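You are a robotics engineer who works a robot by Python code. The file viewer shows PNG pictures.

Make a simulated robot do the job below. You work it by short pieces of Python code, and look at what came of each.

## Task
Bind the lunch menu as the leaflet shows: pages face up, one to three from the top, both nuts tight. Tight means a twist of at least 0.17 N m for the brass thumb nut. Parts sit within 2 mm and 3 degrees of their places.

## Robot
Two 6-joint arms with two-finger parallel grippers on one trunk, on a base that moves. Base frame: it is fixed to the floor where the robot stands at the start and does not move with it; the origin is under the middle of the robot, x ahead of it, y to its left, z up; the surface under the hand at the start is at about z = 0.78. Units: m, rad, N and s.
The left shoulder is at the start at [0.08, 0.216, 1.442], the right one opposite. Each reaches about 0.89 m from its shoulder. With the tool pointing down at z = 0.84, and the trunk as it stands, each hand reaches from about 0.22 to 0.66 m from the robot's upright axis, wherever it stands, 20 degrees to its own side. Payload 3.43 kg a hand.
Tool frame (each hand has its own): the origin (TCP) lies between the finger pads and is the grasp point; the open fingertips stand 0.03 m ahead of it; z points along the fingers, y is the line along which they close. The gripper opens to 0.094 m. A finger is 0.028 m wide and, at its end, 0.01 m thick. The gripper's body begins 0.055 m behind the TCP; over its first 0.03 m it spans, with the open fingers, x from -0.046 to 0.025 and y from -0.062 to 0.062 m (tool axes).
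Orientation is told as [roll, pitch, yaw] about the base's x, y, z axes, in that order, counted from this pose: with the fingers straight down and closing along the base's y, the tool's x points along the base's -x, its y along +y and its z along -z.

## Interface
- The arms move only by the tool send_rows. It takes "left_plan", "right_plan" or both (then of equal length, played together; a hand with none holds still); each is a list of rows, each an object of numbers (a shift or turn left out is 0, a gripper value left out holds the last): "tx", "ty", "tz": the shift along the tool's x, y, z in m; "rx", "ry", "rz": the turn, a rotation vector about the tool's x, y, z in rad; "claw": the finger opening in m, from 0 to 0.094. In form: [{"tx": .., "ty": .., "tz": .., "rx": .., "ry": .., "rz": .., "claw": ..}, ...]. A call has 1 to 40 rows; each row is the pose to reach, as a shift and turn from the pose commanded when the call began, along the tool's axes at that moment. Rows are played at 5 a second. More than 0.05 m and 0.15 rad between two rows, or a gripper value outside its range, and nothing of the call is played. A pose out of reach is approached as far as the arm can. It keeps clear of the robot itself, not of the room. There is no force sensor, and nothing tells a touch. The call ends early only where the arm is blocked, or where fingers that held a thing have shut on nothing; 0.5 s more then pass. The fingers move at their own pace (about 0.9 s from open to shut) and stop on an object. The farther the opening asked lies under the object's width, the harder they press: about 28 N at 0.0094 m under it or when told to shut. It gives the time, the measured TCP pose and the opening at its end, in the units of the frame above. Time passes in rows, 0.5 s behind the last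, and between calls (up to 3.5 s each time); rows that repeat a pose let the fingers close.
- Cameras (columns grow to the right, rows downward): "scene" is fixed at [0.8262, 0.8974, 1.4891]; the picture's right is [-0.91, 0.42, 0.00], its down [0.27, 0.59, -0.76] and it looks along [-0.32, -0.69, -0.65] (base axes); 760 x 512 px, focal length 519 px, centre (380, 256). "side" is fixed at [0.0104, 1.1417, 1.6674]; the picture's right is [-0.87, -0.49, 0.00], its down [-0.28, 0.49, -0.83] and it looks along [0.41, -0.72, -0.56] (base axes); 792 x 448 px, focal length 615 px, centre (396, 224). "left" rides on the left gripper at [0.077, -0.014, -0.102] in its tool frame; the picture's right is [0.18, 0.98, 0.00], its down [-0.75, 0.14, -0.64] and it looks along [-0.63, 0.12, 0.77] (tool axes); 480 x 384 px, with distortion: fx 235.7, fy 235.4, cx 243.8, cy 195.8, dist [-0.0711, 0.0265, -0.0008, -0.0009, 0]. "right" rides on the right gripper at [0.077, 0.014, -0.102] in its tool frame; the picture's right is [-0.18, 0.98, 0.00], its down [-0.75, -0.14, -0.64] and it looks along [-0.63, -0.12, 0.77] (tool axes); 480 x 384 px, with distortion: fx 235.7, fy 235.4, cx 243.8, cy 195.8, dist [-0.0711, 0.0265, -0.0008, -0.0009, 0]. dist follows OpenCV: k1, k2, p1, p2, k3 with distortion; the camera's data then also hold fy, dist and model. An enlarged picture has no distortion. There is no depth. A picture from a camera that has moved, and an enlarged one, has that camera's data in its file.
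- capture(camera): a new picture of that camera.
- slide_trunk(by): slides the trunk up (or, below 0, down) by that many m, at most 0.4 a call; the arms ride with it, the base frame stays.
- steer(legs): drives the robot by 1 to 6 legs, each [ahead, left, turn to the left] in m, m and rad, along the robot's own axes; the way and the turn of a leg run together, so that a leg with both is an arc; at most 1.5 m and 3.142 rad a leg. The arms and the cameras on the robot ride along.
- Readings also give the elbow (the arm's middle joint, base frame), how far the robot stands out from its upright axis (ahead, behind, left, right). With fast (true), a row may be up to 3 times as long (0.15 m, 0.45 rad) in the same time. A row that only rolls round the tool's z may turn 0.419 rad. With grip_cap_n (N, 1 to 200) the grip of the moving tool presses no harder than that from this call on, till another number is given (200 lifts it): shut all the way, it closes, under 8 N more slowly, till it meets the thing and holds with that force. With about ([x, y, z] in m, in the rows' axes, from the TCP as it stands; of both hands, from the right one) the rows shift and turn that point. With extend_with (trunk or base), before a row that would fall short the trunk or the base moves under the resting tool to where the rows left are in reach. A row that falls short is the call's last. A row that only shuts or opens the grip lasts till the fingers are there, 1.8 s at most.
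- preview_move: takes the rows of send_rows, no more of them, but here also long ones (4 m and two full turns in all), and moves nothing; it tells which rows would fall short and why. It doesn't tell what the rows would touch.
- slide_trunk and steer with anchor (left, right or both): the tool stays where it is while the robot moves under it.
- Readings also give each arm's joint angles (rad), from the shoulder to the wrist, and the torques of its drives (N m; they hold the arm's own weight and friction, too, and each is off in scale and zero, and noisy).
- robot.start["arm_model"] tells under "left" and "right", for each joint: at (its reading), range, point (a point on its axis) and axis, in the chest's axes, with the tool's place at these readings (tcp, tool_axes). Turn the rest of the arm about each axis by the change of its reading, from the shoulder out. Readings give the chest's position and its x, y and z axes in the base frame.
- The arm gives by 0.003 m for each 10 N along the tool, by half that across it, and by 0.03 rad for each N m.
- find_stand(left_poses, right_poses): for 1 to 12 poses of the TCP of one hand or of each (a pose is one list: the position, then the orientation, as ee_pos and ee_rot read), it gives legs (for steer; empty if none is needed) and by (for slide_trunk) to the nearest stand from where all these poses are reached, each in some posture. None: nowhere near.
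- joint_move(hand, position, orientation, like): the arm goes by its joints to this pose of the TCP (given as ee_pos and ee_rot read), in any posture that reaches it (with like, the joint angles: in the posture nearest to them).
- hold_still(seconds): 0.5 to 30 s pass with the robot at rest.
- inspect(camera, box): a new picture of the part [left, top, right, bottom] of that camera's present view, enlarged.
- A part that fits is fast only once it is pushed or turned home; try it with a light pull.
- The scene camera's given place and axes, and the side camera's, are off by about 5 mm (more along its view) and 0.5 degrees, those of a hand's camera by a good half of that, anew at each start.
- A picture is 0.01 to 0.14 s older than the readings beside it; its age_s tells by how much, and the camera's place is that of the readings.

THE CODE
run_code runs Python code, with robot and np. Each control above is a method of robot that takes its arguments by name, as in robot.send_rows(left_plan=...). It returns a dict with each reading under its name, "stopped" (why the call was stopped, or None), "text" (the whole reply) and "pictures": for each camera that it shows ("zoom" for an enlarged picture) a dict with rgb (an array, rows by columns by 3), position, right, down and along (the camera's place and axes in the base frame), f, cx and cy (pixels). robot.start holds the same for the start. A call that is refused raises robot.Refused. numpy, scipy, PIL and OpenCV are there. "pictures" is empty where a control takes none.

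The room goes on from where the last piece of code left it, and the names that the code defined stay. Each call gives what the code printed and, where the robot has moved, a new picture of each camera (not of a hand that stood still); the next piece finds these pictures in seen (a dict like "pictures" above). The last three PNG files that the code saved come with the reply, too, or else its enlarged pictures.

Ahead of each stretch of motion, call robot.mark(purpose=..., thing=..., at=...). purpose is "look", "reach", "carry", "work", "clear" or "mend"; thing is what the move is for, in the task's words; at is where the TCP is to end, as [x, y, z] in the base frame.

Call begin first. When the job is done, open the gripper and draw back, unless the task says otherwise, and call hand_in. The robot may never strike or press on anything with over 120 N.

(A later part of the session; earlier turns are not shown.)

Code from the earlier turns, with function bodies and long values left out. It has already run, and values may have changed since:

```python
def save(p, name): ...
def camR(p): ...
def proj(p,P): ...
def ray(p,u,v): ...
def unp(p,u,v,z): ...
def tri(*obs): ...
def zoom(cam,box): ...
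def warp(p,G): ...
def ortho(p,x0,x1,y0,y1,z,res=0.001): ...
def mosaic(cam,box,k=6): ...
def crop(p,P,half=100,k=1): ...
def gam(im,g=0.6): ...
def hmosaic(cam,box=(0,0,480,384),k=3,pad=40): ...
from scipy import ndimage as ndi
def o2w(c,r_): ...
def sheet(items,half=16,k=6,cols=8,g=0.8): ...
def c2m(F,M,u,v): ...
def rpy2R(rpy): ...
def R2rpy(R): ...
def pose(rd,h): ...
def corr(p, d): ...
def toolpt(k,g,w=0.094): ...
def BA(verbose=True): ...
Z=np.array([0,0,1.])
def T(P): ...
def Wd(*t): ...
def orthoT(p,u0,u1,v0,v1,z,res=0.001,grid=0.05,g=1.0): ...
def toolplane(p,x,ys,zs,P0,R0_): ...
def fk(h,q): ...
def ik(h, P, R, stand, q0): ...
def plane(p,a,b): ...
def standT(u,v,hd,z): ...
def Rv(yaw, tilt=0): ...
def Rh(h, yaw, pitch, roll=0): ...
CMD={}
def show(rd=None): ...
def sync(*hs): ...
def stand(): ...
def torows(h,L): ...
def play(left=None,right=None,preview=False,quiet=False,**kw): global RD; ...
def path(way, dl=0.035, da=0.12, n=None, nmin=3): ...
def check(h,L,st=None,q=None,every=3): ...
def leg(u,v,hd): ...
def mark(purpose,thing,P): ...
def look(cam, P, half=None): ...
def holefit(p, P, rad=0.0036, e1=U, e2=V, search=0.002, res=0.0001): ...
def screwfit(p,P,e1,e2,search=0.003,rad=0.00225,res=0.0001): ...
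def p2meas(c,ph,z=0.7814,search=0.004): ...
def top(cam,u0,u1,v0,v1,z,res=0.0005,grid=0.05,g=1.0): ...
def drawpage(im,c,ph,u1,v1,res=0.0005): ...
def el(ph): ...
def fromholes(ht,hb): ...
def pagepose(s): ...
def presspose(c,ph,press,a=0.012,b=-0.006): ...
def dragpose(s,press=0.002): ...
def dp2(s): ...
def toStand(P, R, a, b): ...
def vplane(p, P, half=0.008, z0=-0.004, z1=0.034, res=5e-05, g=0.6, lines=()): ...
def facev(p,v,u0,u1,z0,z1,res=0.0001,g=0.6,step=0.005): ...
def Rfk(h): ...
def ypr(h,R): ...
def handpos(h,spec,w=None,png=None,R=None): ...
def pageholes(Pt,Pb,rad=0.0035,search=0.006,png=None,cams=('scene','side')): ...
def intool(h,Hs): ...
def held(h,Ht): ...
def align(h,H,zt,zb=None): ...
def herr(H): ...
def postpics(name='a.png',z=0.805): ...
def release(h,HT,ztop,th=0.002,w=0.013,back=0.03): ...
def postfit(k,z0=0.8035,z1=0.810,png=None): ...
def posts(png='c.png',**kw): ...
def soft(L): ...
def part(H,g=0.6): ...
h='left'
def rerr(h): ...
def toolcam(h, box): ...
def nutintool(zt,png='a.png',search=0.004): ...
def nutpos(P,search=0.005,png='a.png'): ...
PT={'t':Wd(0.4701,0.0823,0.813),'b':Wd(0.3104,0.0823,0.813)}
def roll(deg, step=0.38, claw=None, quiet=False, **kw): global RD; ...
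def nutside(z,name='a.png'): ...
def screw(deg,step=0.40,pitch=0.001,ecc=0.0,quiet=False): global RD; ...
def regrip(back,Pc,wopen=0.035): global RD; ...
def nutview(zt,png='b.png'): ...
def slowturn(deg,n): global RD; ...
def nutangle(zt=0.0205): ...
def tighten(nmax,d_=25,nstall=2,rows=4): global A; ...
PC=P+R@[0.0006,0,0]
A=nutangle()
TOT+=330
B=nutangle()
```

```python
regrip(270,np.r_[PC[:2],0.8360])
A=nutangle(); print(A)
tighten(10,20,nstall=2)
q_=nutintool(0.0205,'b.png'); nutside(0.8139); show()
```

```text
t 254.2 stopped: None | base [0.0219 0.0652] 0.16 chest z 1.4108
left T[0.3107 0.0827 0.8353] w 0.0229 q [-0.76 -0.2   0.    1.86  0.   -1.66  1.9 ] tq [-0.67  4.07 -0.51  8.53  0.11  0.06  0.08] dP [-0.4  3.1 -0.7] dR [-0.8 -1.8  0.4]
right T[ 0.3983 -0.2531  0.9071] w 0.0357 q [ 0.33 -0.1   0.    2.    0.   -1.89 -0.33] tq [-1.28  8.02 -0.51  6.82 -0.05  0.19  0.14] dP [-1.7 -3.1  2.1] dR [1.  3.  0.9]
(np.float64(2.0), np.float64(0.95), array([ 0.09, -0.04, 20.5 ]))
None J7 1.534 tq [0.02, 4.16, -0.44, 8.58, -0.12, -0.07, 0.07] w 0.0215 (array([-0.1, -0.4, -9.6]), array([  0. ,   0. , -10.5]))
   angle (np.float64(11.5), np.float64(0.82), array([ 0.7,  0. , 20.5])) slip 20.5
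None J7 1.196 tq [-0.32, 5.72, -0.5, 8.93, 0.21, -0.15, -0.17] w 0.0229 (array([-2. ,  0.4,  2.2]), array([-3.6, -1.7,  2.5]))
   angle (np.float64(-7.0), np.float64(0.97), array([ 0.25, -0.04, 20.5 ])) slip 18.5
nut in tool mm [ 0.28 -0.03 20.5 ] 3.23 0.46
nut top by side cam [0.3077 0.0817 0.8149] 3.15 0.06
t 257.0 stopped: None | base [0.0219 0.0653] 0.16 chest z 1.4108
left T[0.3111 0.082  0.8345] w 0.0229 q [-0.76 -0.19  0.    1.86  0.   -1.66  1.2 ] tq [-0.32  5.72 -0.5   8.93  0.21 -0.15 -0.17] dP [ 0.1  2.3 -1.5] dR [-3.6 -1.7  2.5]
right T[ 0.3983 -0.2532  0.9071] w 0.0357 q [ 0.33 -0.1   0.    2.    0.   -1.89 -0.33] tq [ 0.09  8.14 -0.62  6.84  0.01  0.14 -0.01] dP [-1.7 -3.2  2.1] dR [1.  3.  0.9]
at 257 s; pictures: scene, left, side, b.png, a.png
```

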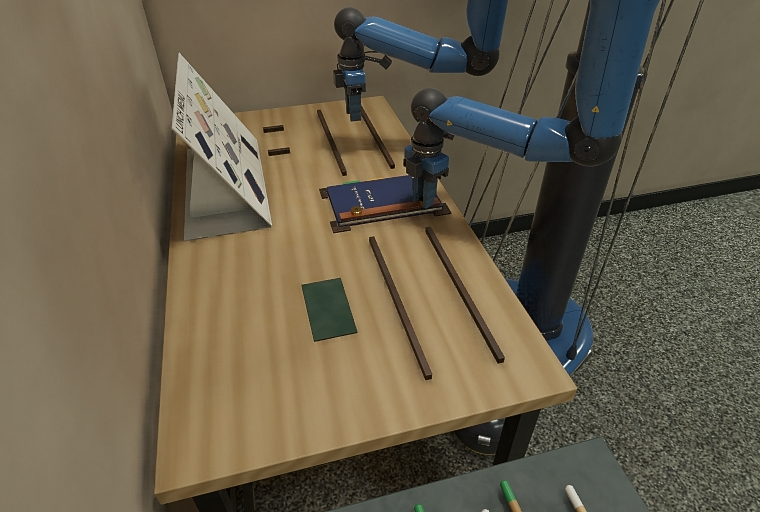

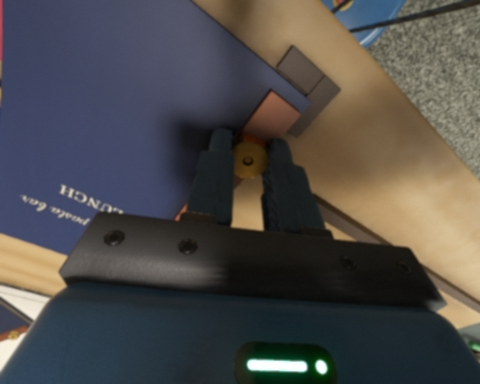

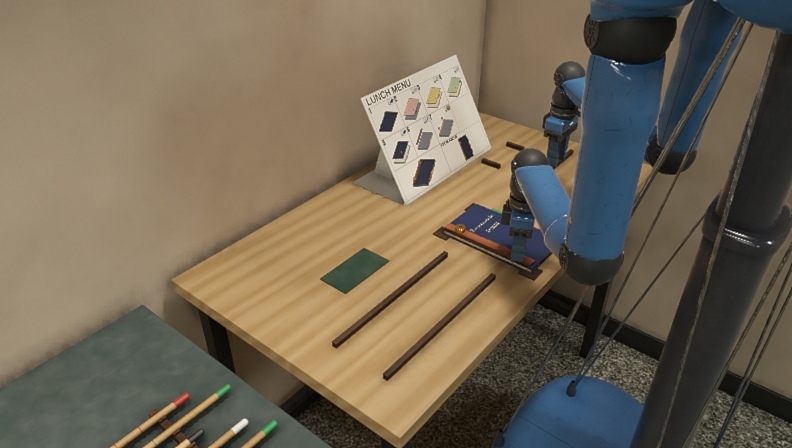

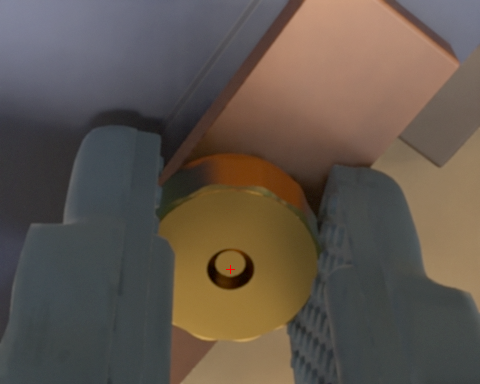

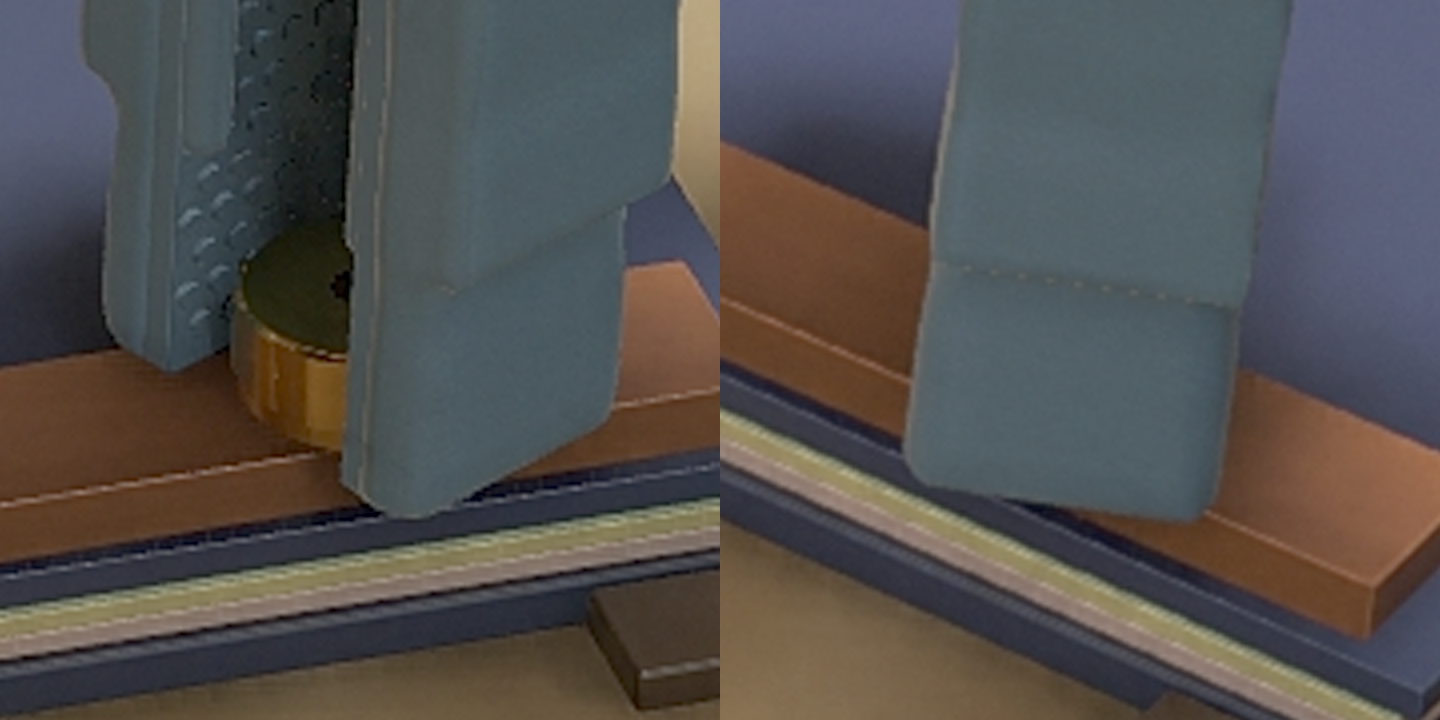

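```python
tighten(8,20,nstall=3)
q_=nutintool(0.0205,'b.png'); nutside(0.8139); show()
```

```text
None J7 0.843 tq [-1.11, 4.5, -0.52, 9.02, 0.17, -0.26, 0.08] w 0.0223 (array([-2.6, -0.2, -2.8]), array([-3.9, -1.3, -4.4]))
   angle (np.float64(3.0), np.float64(0.96), array([ 0.25, -0.07, 20.5 ])) slip 20.0
None J7 0.494 tq [0.51, 4.66, -0.64, 7.75, -0.67, -0.08, -0.11] w 0.0222 (array([-1. ,  1. , -1.7]), array([ 1.5,  1.7, -0.3]))
   angle (np.float64(12.5), np.float64(0.97), array([ 1.17, -0.16, 20.5 ])) slip 20.5
None J7 0.14 tq [0.55, 3.59, -0.45, 8.07, -0.58, -0.23, 0.01] w 0.0226 (array([-3.8, -0.6, -6.7]), array([-4.4,  0.7, -6.3]))
   angle (np.float64(-7.0), np.float64(0.98), array([ 1.16, -0.17, 20.5 ])) slip 19.5
nut in tool mm [ 1.19 -0.17 20.5 ] 3.2 0.46
nut top by side cam [0.3117 0.0817 0.8144] 3.19 0.26
t 260.3 stopped: None | base [0.0219 0.0653] 0.16 chest z 1.4108
left T[0.3125 0.0816 0.8358] w 0.0226 q [-0.76 -0.19  0.    1.86  0.   -1.66  0.14] tq [ 0.55  3.59 -0.45  8.07 -0.58 -0.23  0.01] dP [ 1.5  2.  -0.2] dR [-4.4  0.7 -6.3]
right T[ 0.3979 -0.2527  0.9066] w 0.0357 q [ 0.33 -0.1   0.    2.    0.   -1.89 -0.33] tq [-0.64  8.4  -0.51  7.36  0.08  0.21  0.03] dP [-2.1 -2.7  1.6] dR [1.  3.  0.9]
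at 260 s; pictures: scene, left, side, b.png, a.png
```

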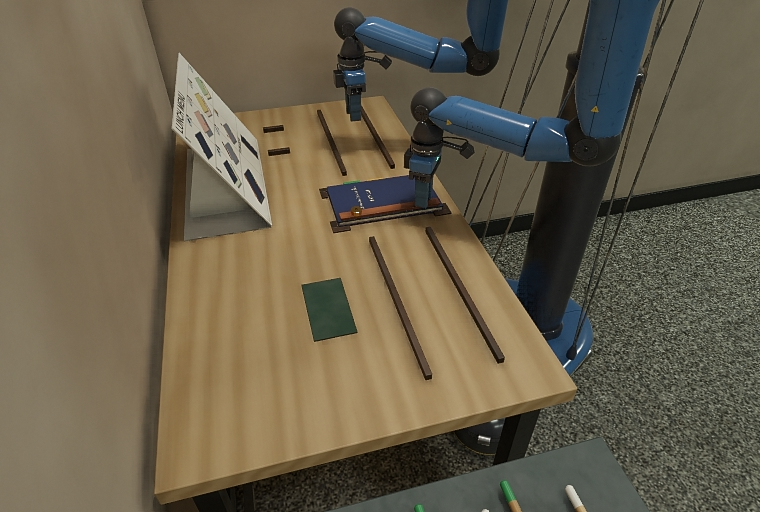

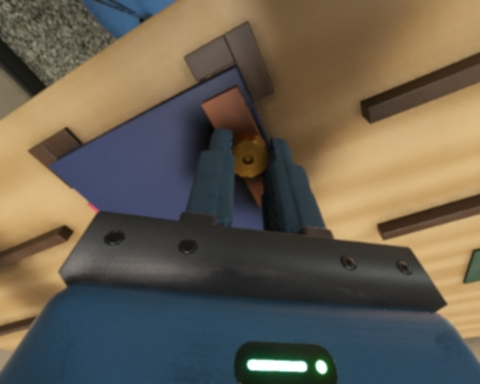

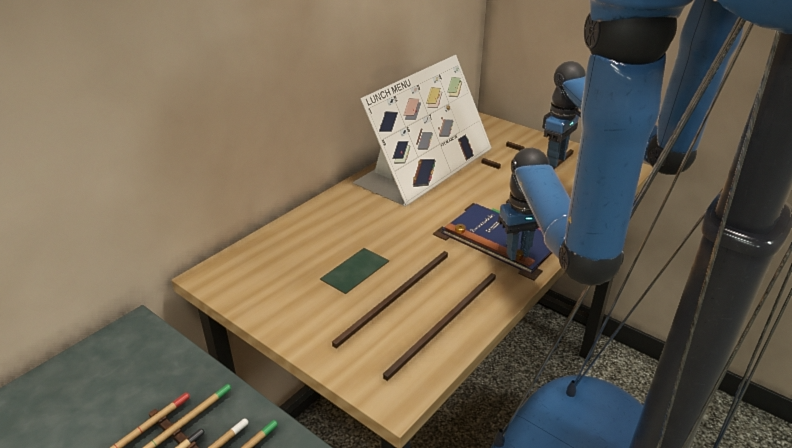

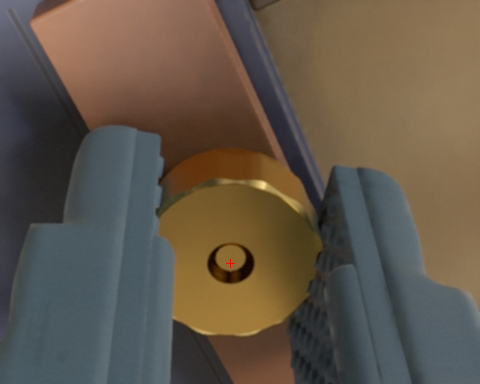

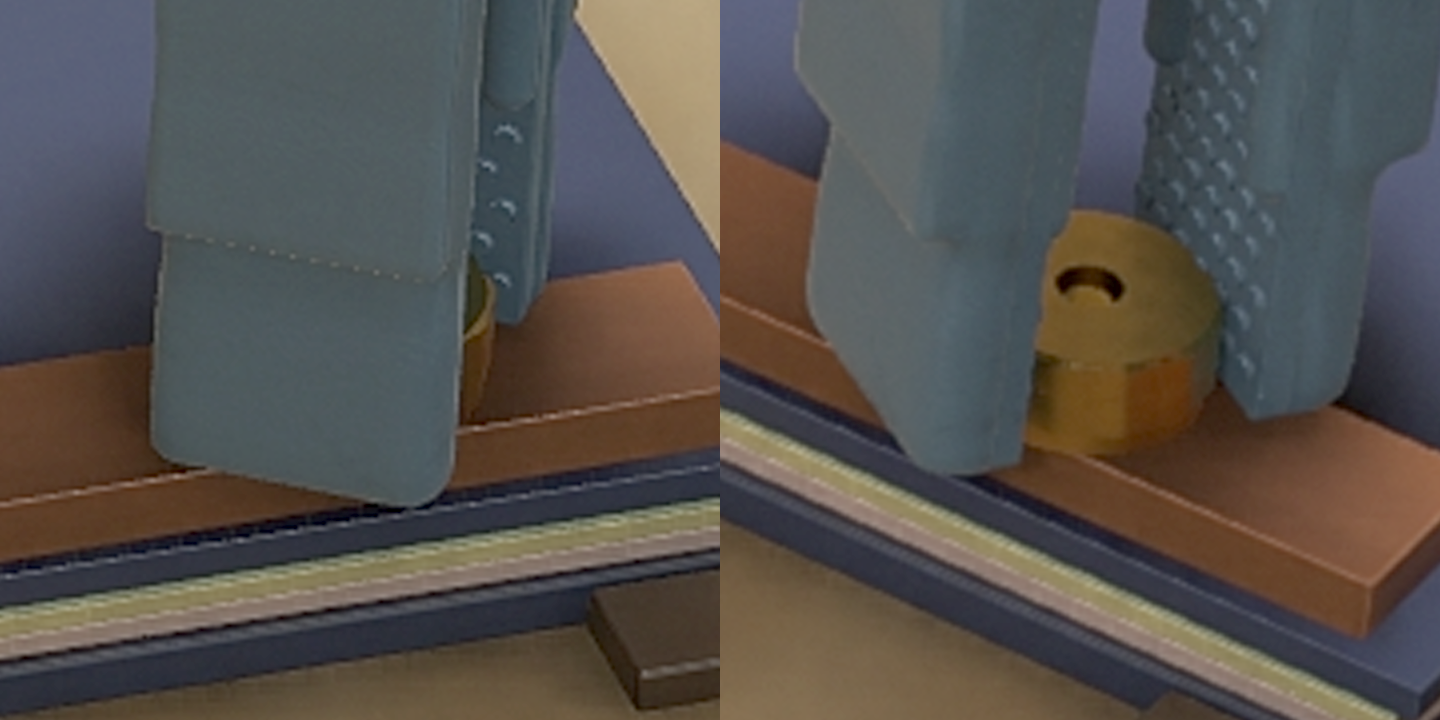

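```python
r=robot.capture(camera='left'); print(r.keys()); print(r['text'][:1500])
```

```text
dict_keys(['stopped', 'text', 'taken', 'pictures'])
taken
at 260 s; pictures: none, as the robot has not moved
```

```python
def avglook(cam,P,n=6):
    ps=[look(cam,P) for _ in range(n)]; p=dict(ps[0]); p['rgb']=np.mean([q['rgb'].astype(np.float32) for q in ps],0); return p
ims=[];NP={}
for k in 'tb':
    P=np.r_[PT[k][:2],0.814]; p=avglook('side',P)
    Qh,uv,rr,s_=holefit(p,P,0.0032,search=0.002); print(k,T(Qh),rr,s_,ray(p,*uv)[1]); NP[k]=(p,Qh)
    dv=ray(p,*uv)[1]; e1=-np.r_[dv[:2],0]; e1/=np.linalg.norm(e1); e2=np.cross(Z,e1)
    a=np.arange(-300,301)*0.00002
    im=warp(p,Qh+a[:,None,None]*e1+a[None,:,None]*e2); im=gam(np.clip(im,0,255).astype(np.uint8),0.65).copy()
    ims.append(im)
    pr=im[:,270:330].astype(float).mean((1,2)); g=ndi.gaussian_filter1d(pr,4,order=1)
    i1=np.argmin(g[100:200])+100; i2=np.argmax(g[i1:400])+i1
    tanel=-dv[2]/np.linalg.norm(dv[:2]); print('  rim',a[i1]*1000,'tip edge',a[i2]*1000,'gap',(a[i2]-a[i1])*1000,'tan',tanel)
save(np.hstack(ims),'a.png')
save(np.hstack([gam(np.clip(crop(NP[k][0],NP[k][1]-[0,0,0.008],90,4)['rgb'],0,255).astype(np.uint8),0.65) for k in 'tb']),'b.png')
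```

```text
t [0.4715 0.0801 0.814 ] 0.003168327966733184 0.28713114271965867 [ 0.3114 -0.7623 -0.5673]
  rim -3.3200000000000003 tip edge 0.1 gap 3.4200000000000004 tan 0.6889404896001659
b [0.3119 0.0812 0.814 ] 0.0031794234347878618 0.2621711854902591 [ 0.2153 -0.7765 -0.5922]
  rim -3.06 tip edge -0.08 gap 2.98 tan 0.7349640621063132
at 260 s; pictures: a.png, b.png
```

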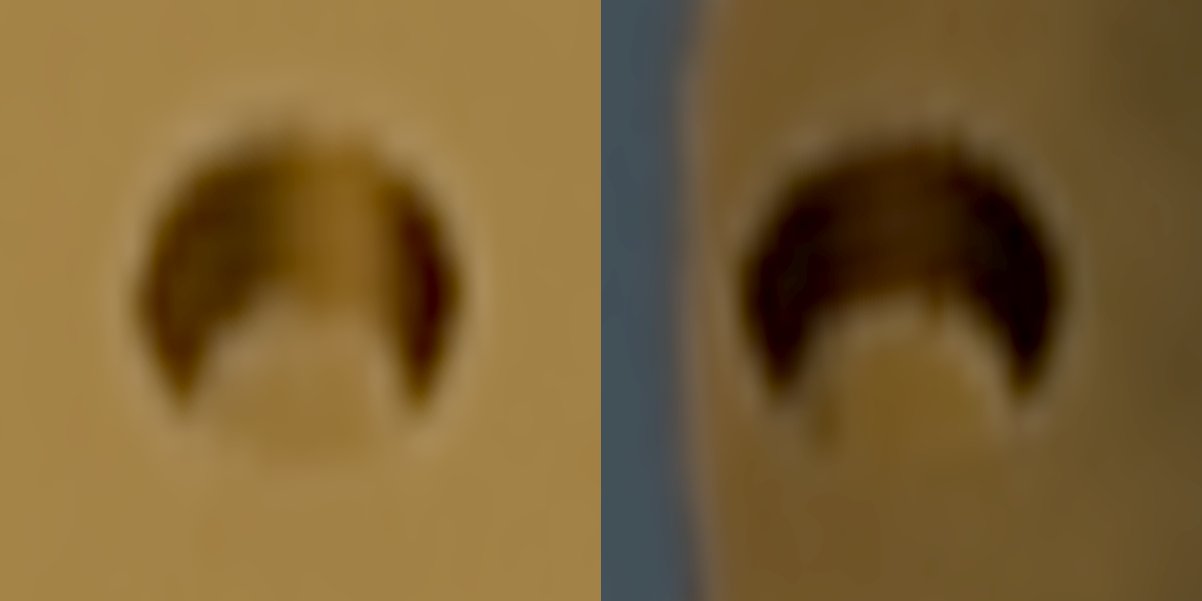

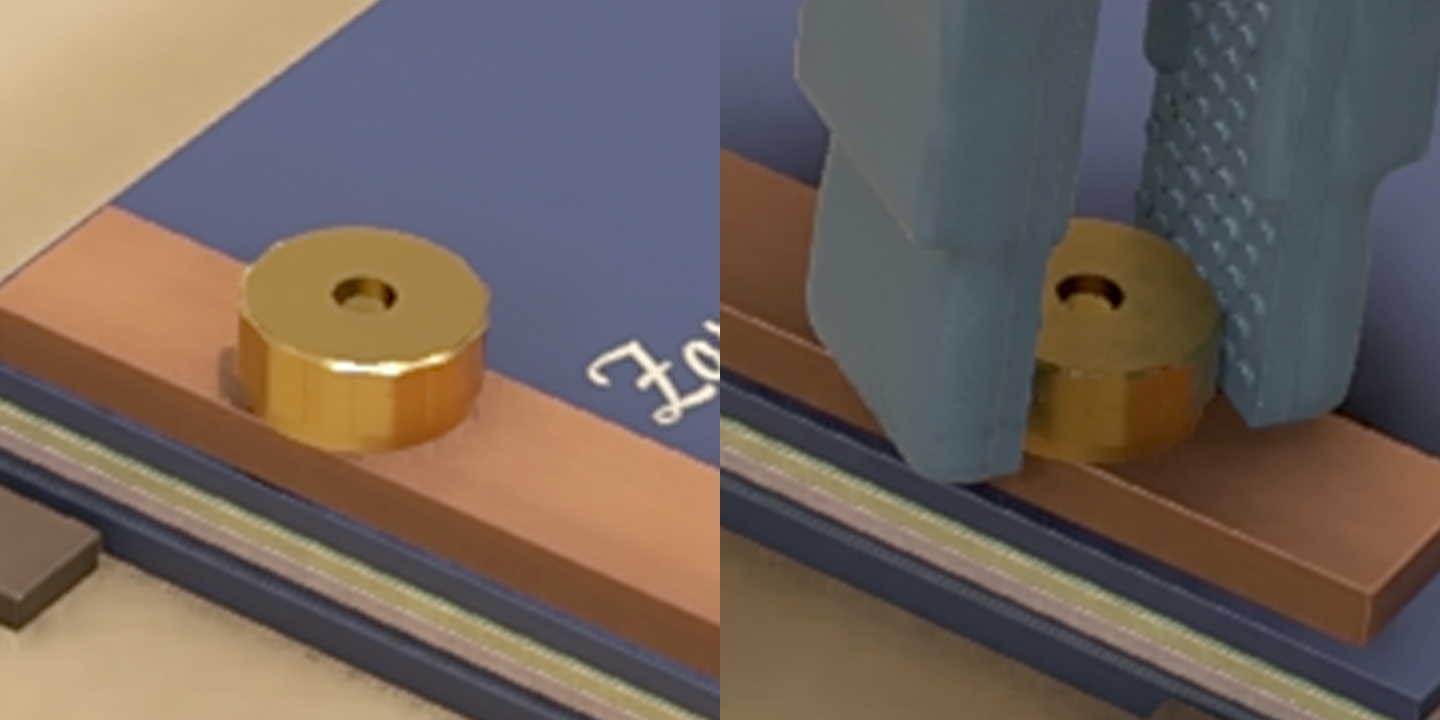

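```python
P,R=CMD[h]
Pe=Wd(0.31,0.23,0.95)
mark('clear','second brass thumb nut',Pe)
L=[(P,R,0.04)]+path([(P,R),(P+[0,0,0.045],R),(Wd(0.31,0.12,0.925),R),(Pe,R)])
play(left=L,preview=True)
play(left=L)
```

```text
every row is in reach
t 263.9 stopped: None | base [0.0219 0.0652] 0.16 chest z 1.4108
left T[0.3128 0.2317 0.9484] w 0.0397 q [-0.22 -0.35  0.    2.34  0.   -1.99 -0.4 ] tq [ 0.19  1.33 -0.51  8.74  0.08  0.04  0.08] dP [ 2.8  1.7 -1.6] dR [-4.4  0.7 -6.3]
right T[ 0.3981 -0.2525  0.9066] w 0.0357 q [ 0.33 -0.1   0.    2.    0.   -1.89 -0.33] tq [-0.87  8.08 -0.33  7.05  0.02  0.16  0.  ] dP [-1.9 -2.5  1.6] dR [1.  3.  0.9]
at 264 s; pictures: scene, left, side
```

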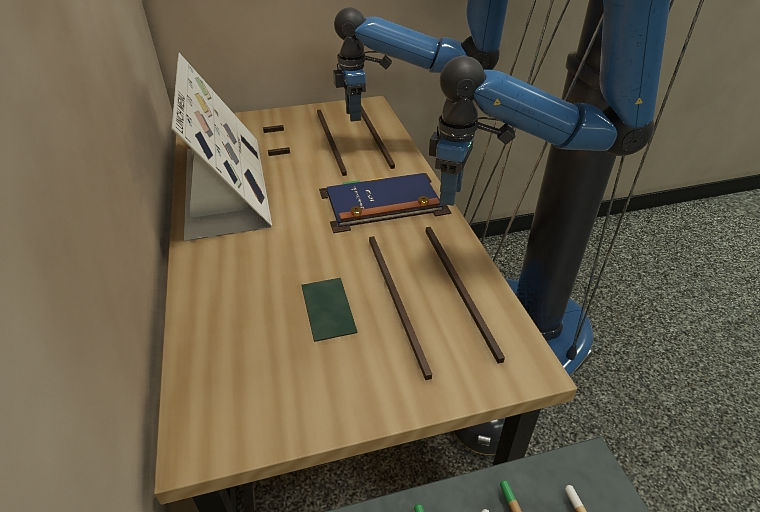

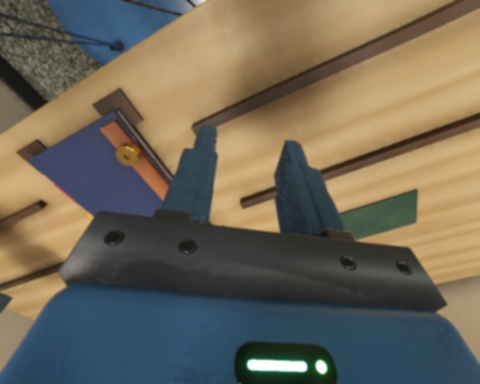

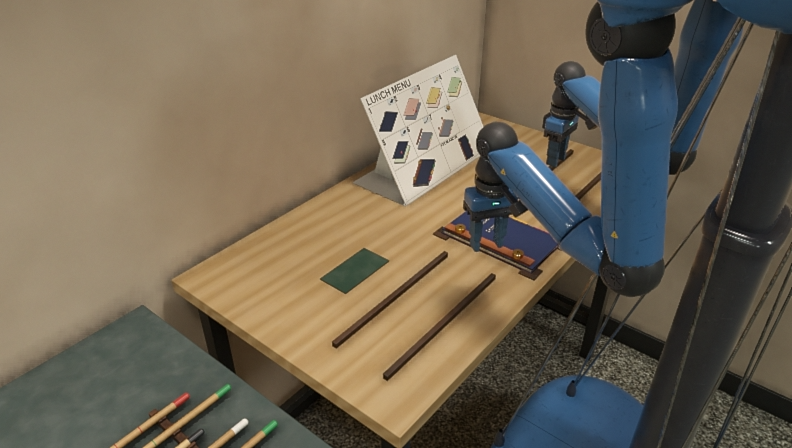

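```python
for K in 'tb':
    nutpos(np.r_[PT[K][:2],0.814],search=0.003,png=None)
a=look('scene',Wd(0.39,0.03,0.80),half=72); save(gam(a['rgb'],0.8),'a.png')
z=zoom('side',[350,45,500,210]); save(z['rgb'],'b.png')
z=zoom('left',[10,80,190,224]); save(gam(z['rgb'],0.8),'c.png')
```

```text
nut top [0.4713 0.0805 0.8144] [0.0, 0.0] off post mm [ 0.17 -0.57  1.41]
nut top [0.3117 0.0818 0.8144] [0.0, 0.0] off post mm [0.25 0.09 1.41]
at 264 s; pictures: a.png, b.png, c.png
```

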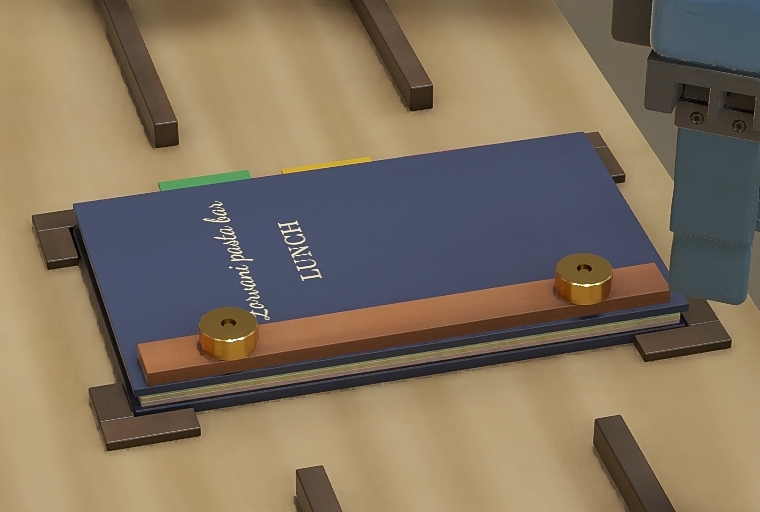

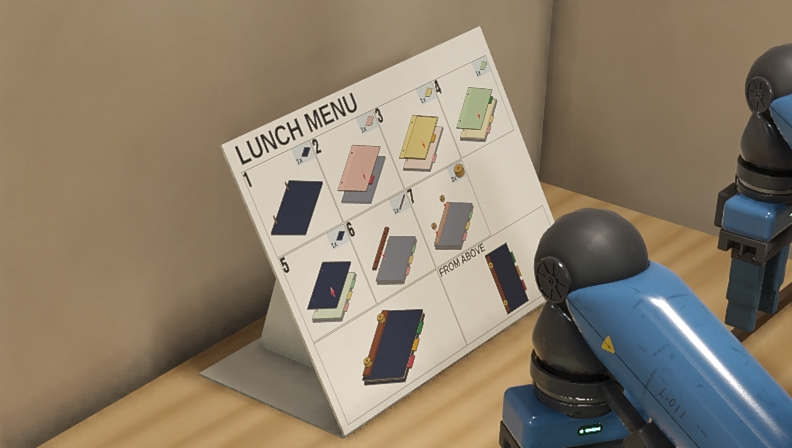

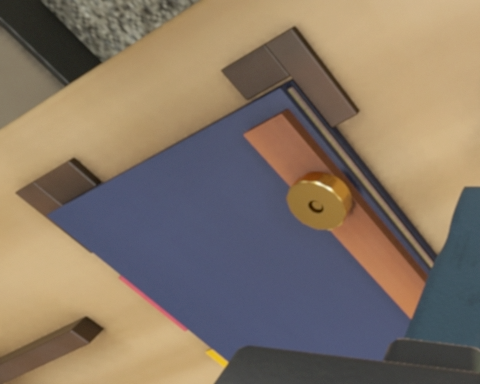

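```python
rows=[]
for k in 'tb':
    o=[];o2=[];ims=[]
    for cam in ('scene','side'):
        P=np.r_[PT[k][:2],0.8143]; p=avglook(cam,P,4)
        Qh,uv,rr,s_=holefit(p,P,0.0032,search=0.002); o.append((p,*uv))
        dv=ray(p,*uv)[1]; e1=-np.r_[dv[:2],0]; e1/=np.linalg.norm(e1); e2=np.cross(Z,e1); tanel=-dv[2]/np.linalg.norm(dv[:2])
        # post tip disc (radius ~2.05 mm): far arc only
        th=np.radians(np.arange(110,251,4)); best=[]
        for dy in np.arange(0.0008,0.003,0.00002):
            for dx in np.arange(-0.0003,0.00031,0.00005):
                C=Qh+dy*e1+dx*e2; dirs=np.cos(th)[:,None]*e1+np.sin(th)[:,None]*e2
                v=np.log(warp(p,np.stack([C+0.0019*dirs,C+0.0022*dirs])).mean(-1)+25); best.append(((v[0]-v[1]).mean(),dy,dx))
        b=max(best); print(k,cam,'hole r',round(rr*1000,2),'tip depth mm',round(b[1]*tanel*1000,3),'dx',round(b[2]*1000,2))
        a=np.arange(-300,301)*0.00005
        ims.append(gam(np.clip(warp(p,Qh+a[:,None,None]*e1+a[None,:,None]*e2),0,255).astype(np.uint8),0.7))
    print(k,T(tri(*o)[0])); rows.append(np.hstack(ims))
save(np.vstack(rows),'a.png')
```

```text
t scene hole r 3.26 tip depth mm 1.47 dx 0.0
t side hole r 3.19 tip depth mm 1.378 dx 0.1
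t [0.4713 0.0805 0.8144]
b scene hole r 3.25 tip depth mm 1.488 dx 0.0
b side hole r 3.21 tip depth mm 1.367 dx 0.05
b [0.3117 0.0818 0.8144]
at 264 s; pictures: a.png
```

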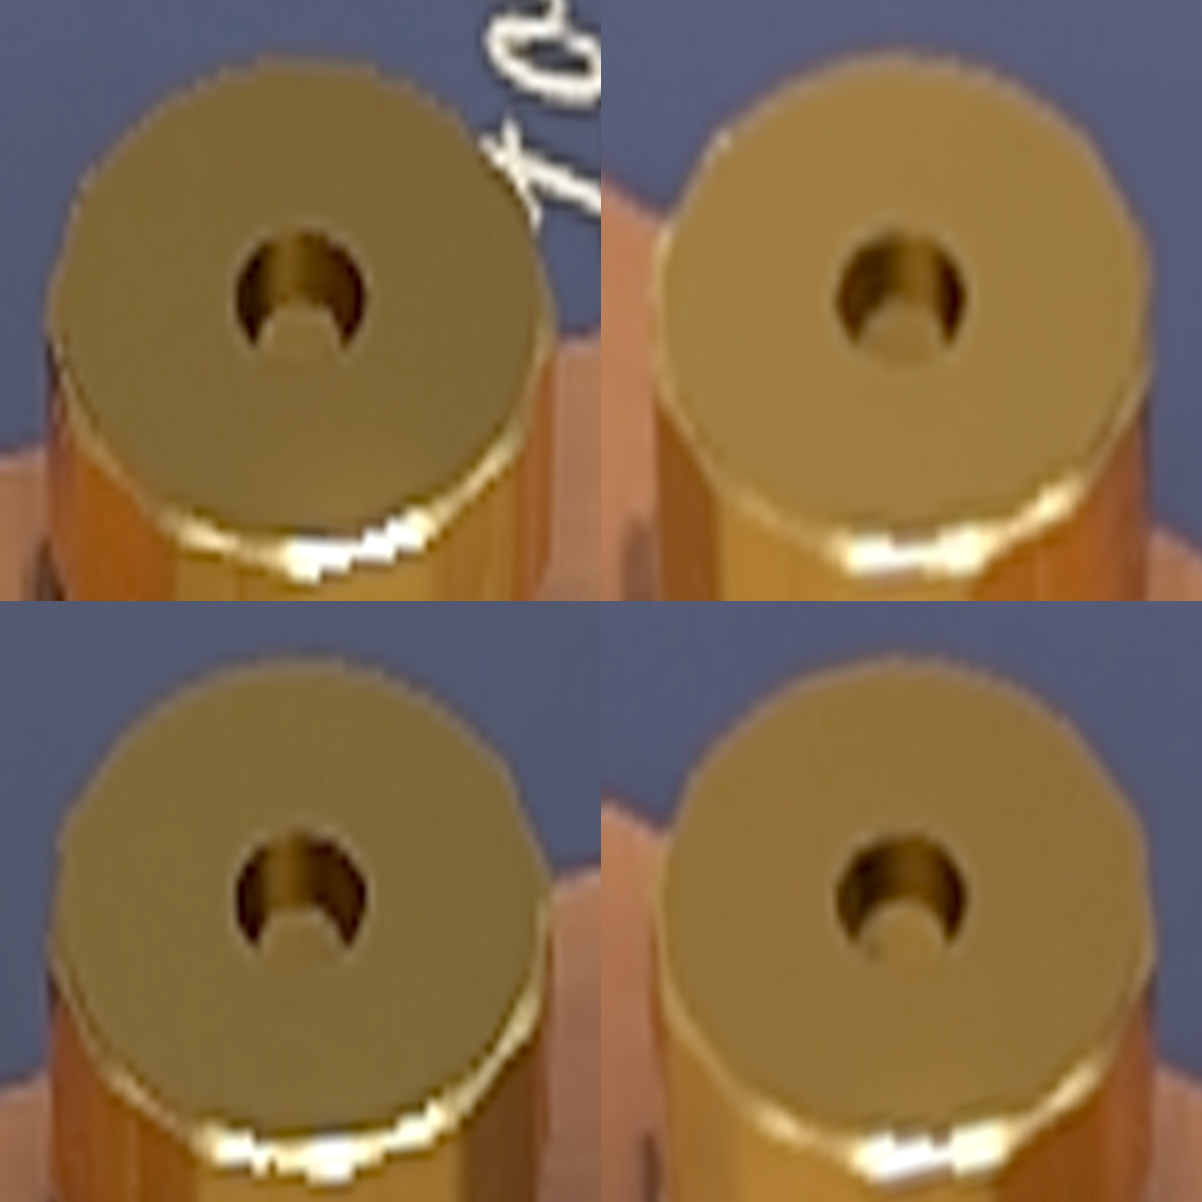

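Request:
hand_in()

```text
Handed in.
```

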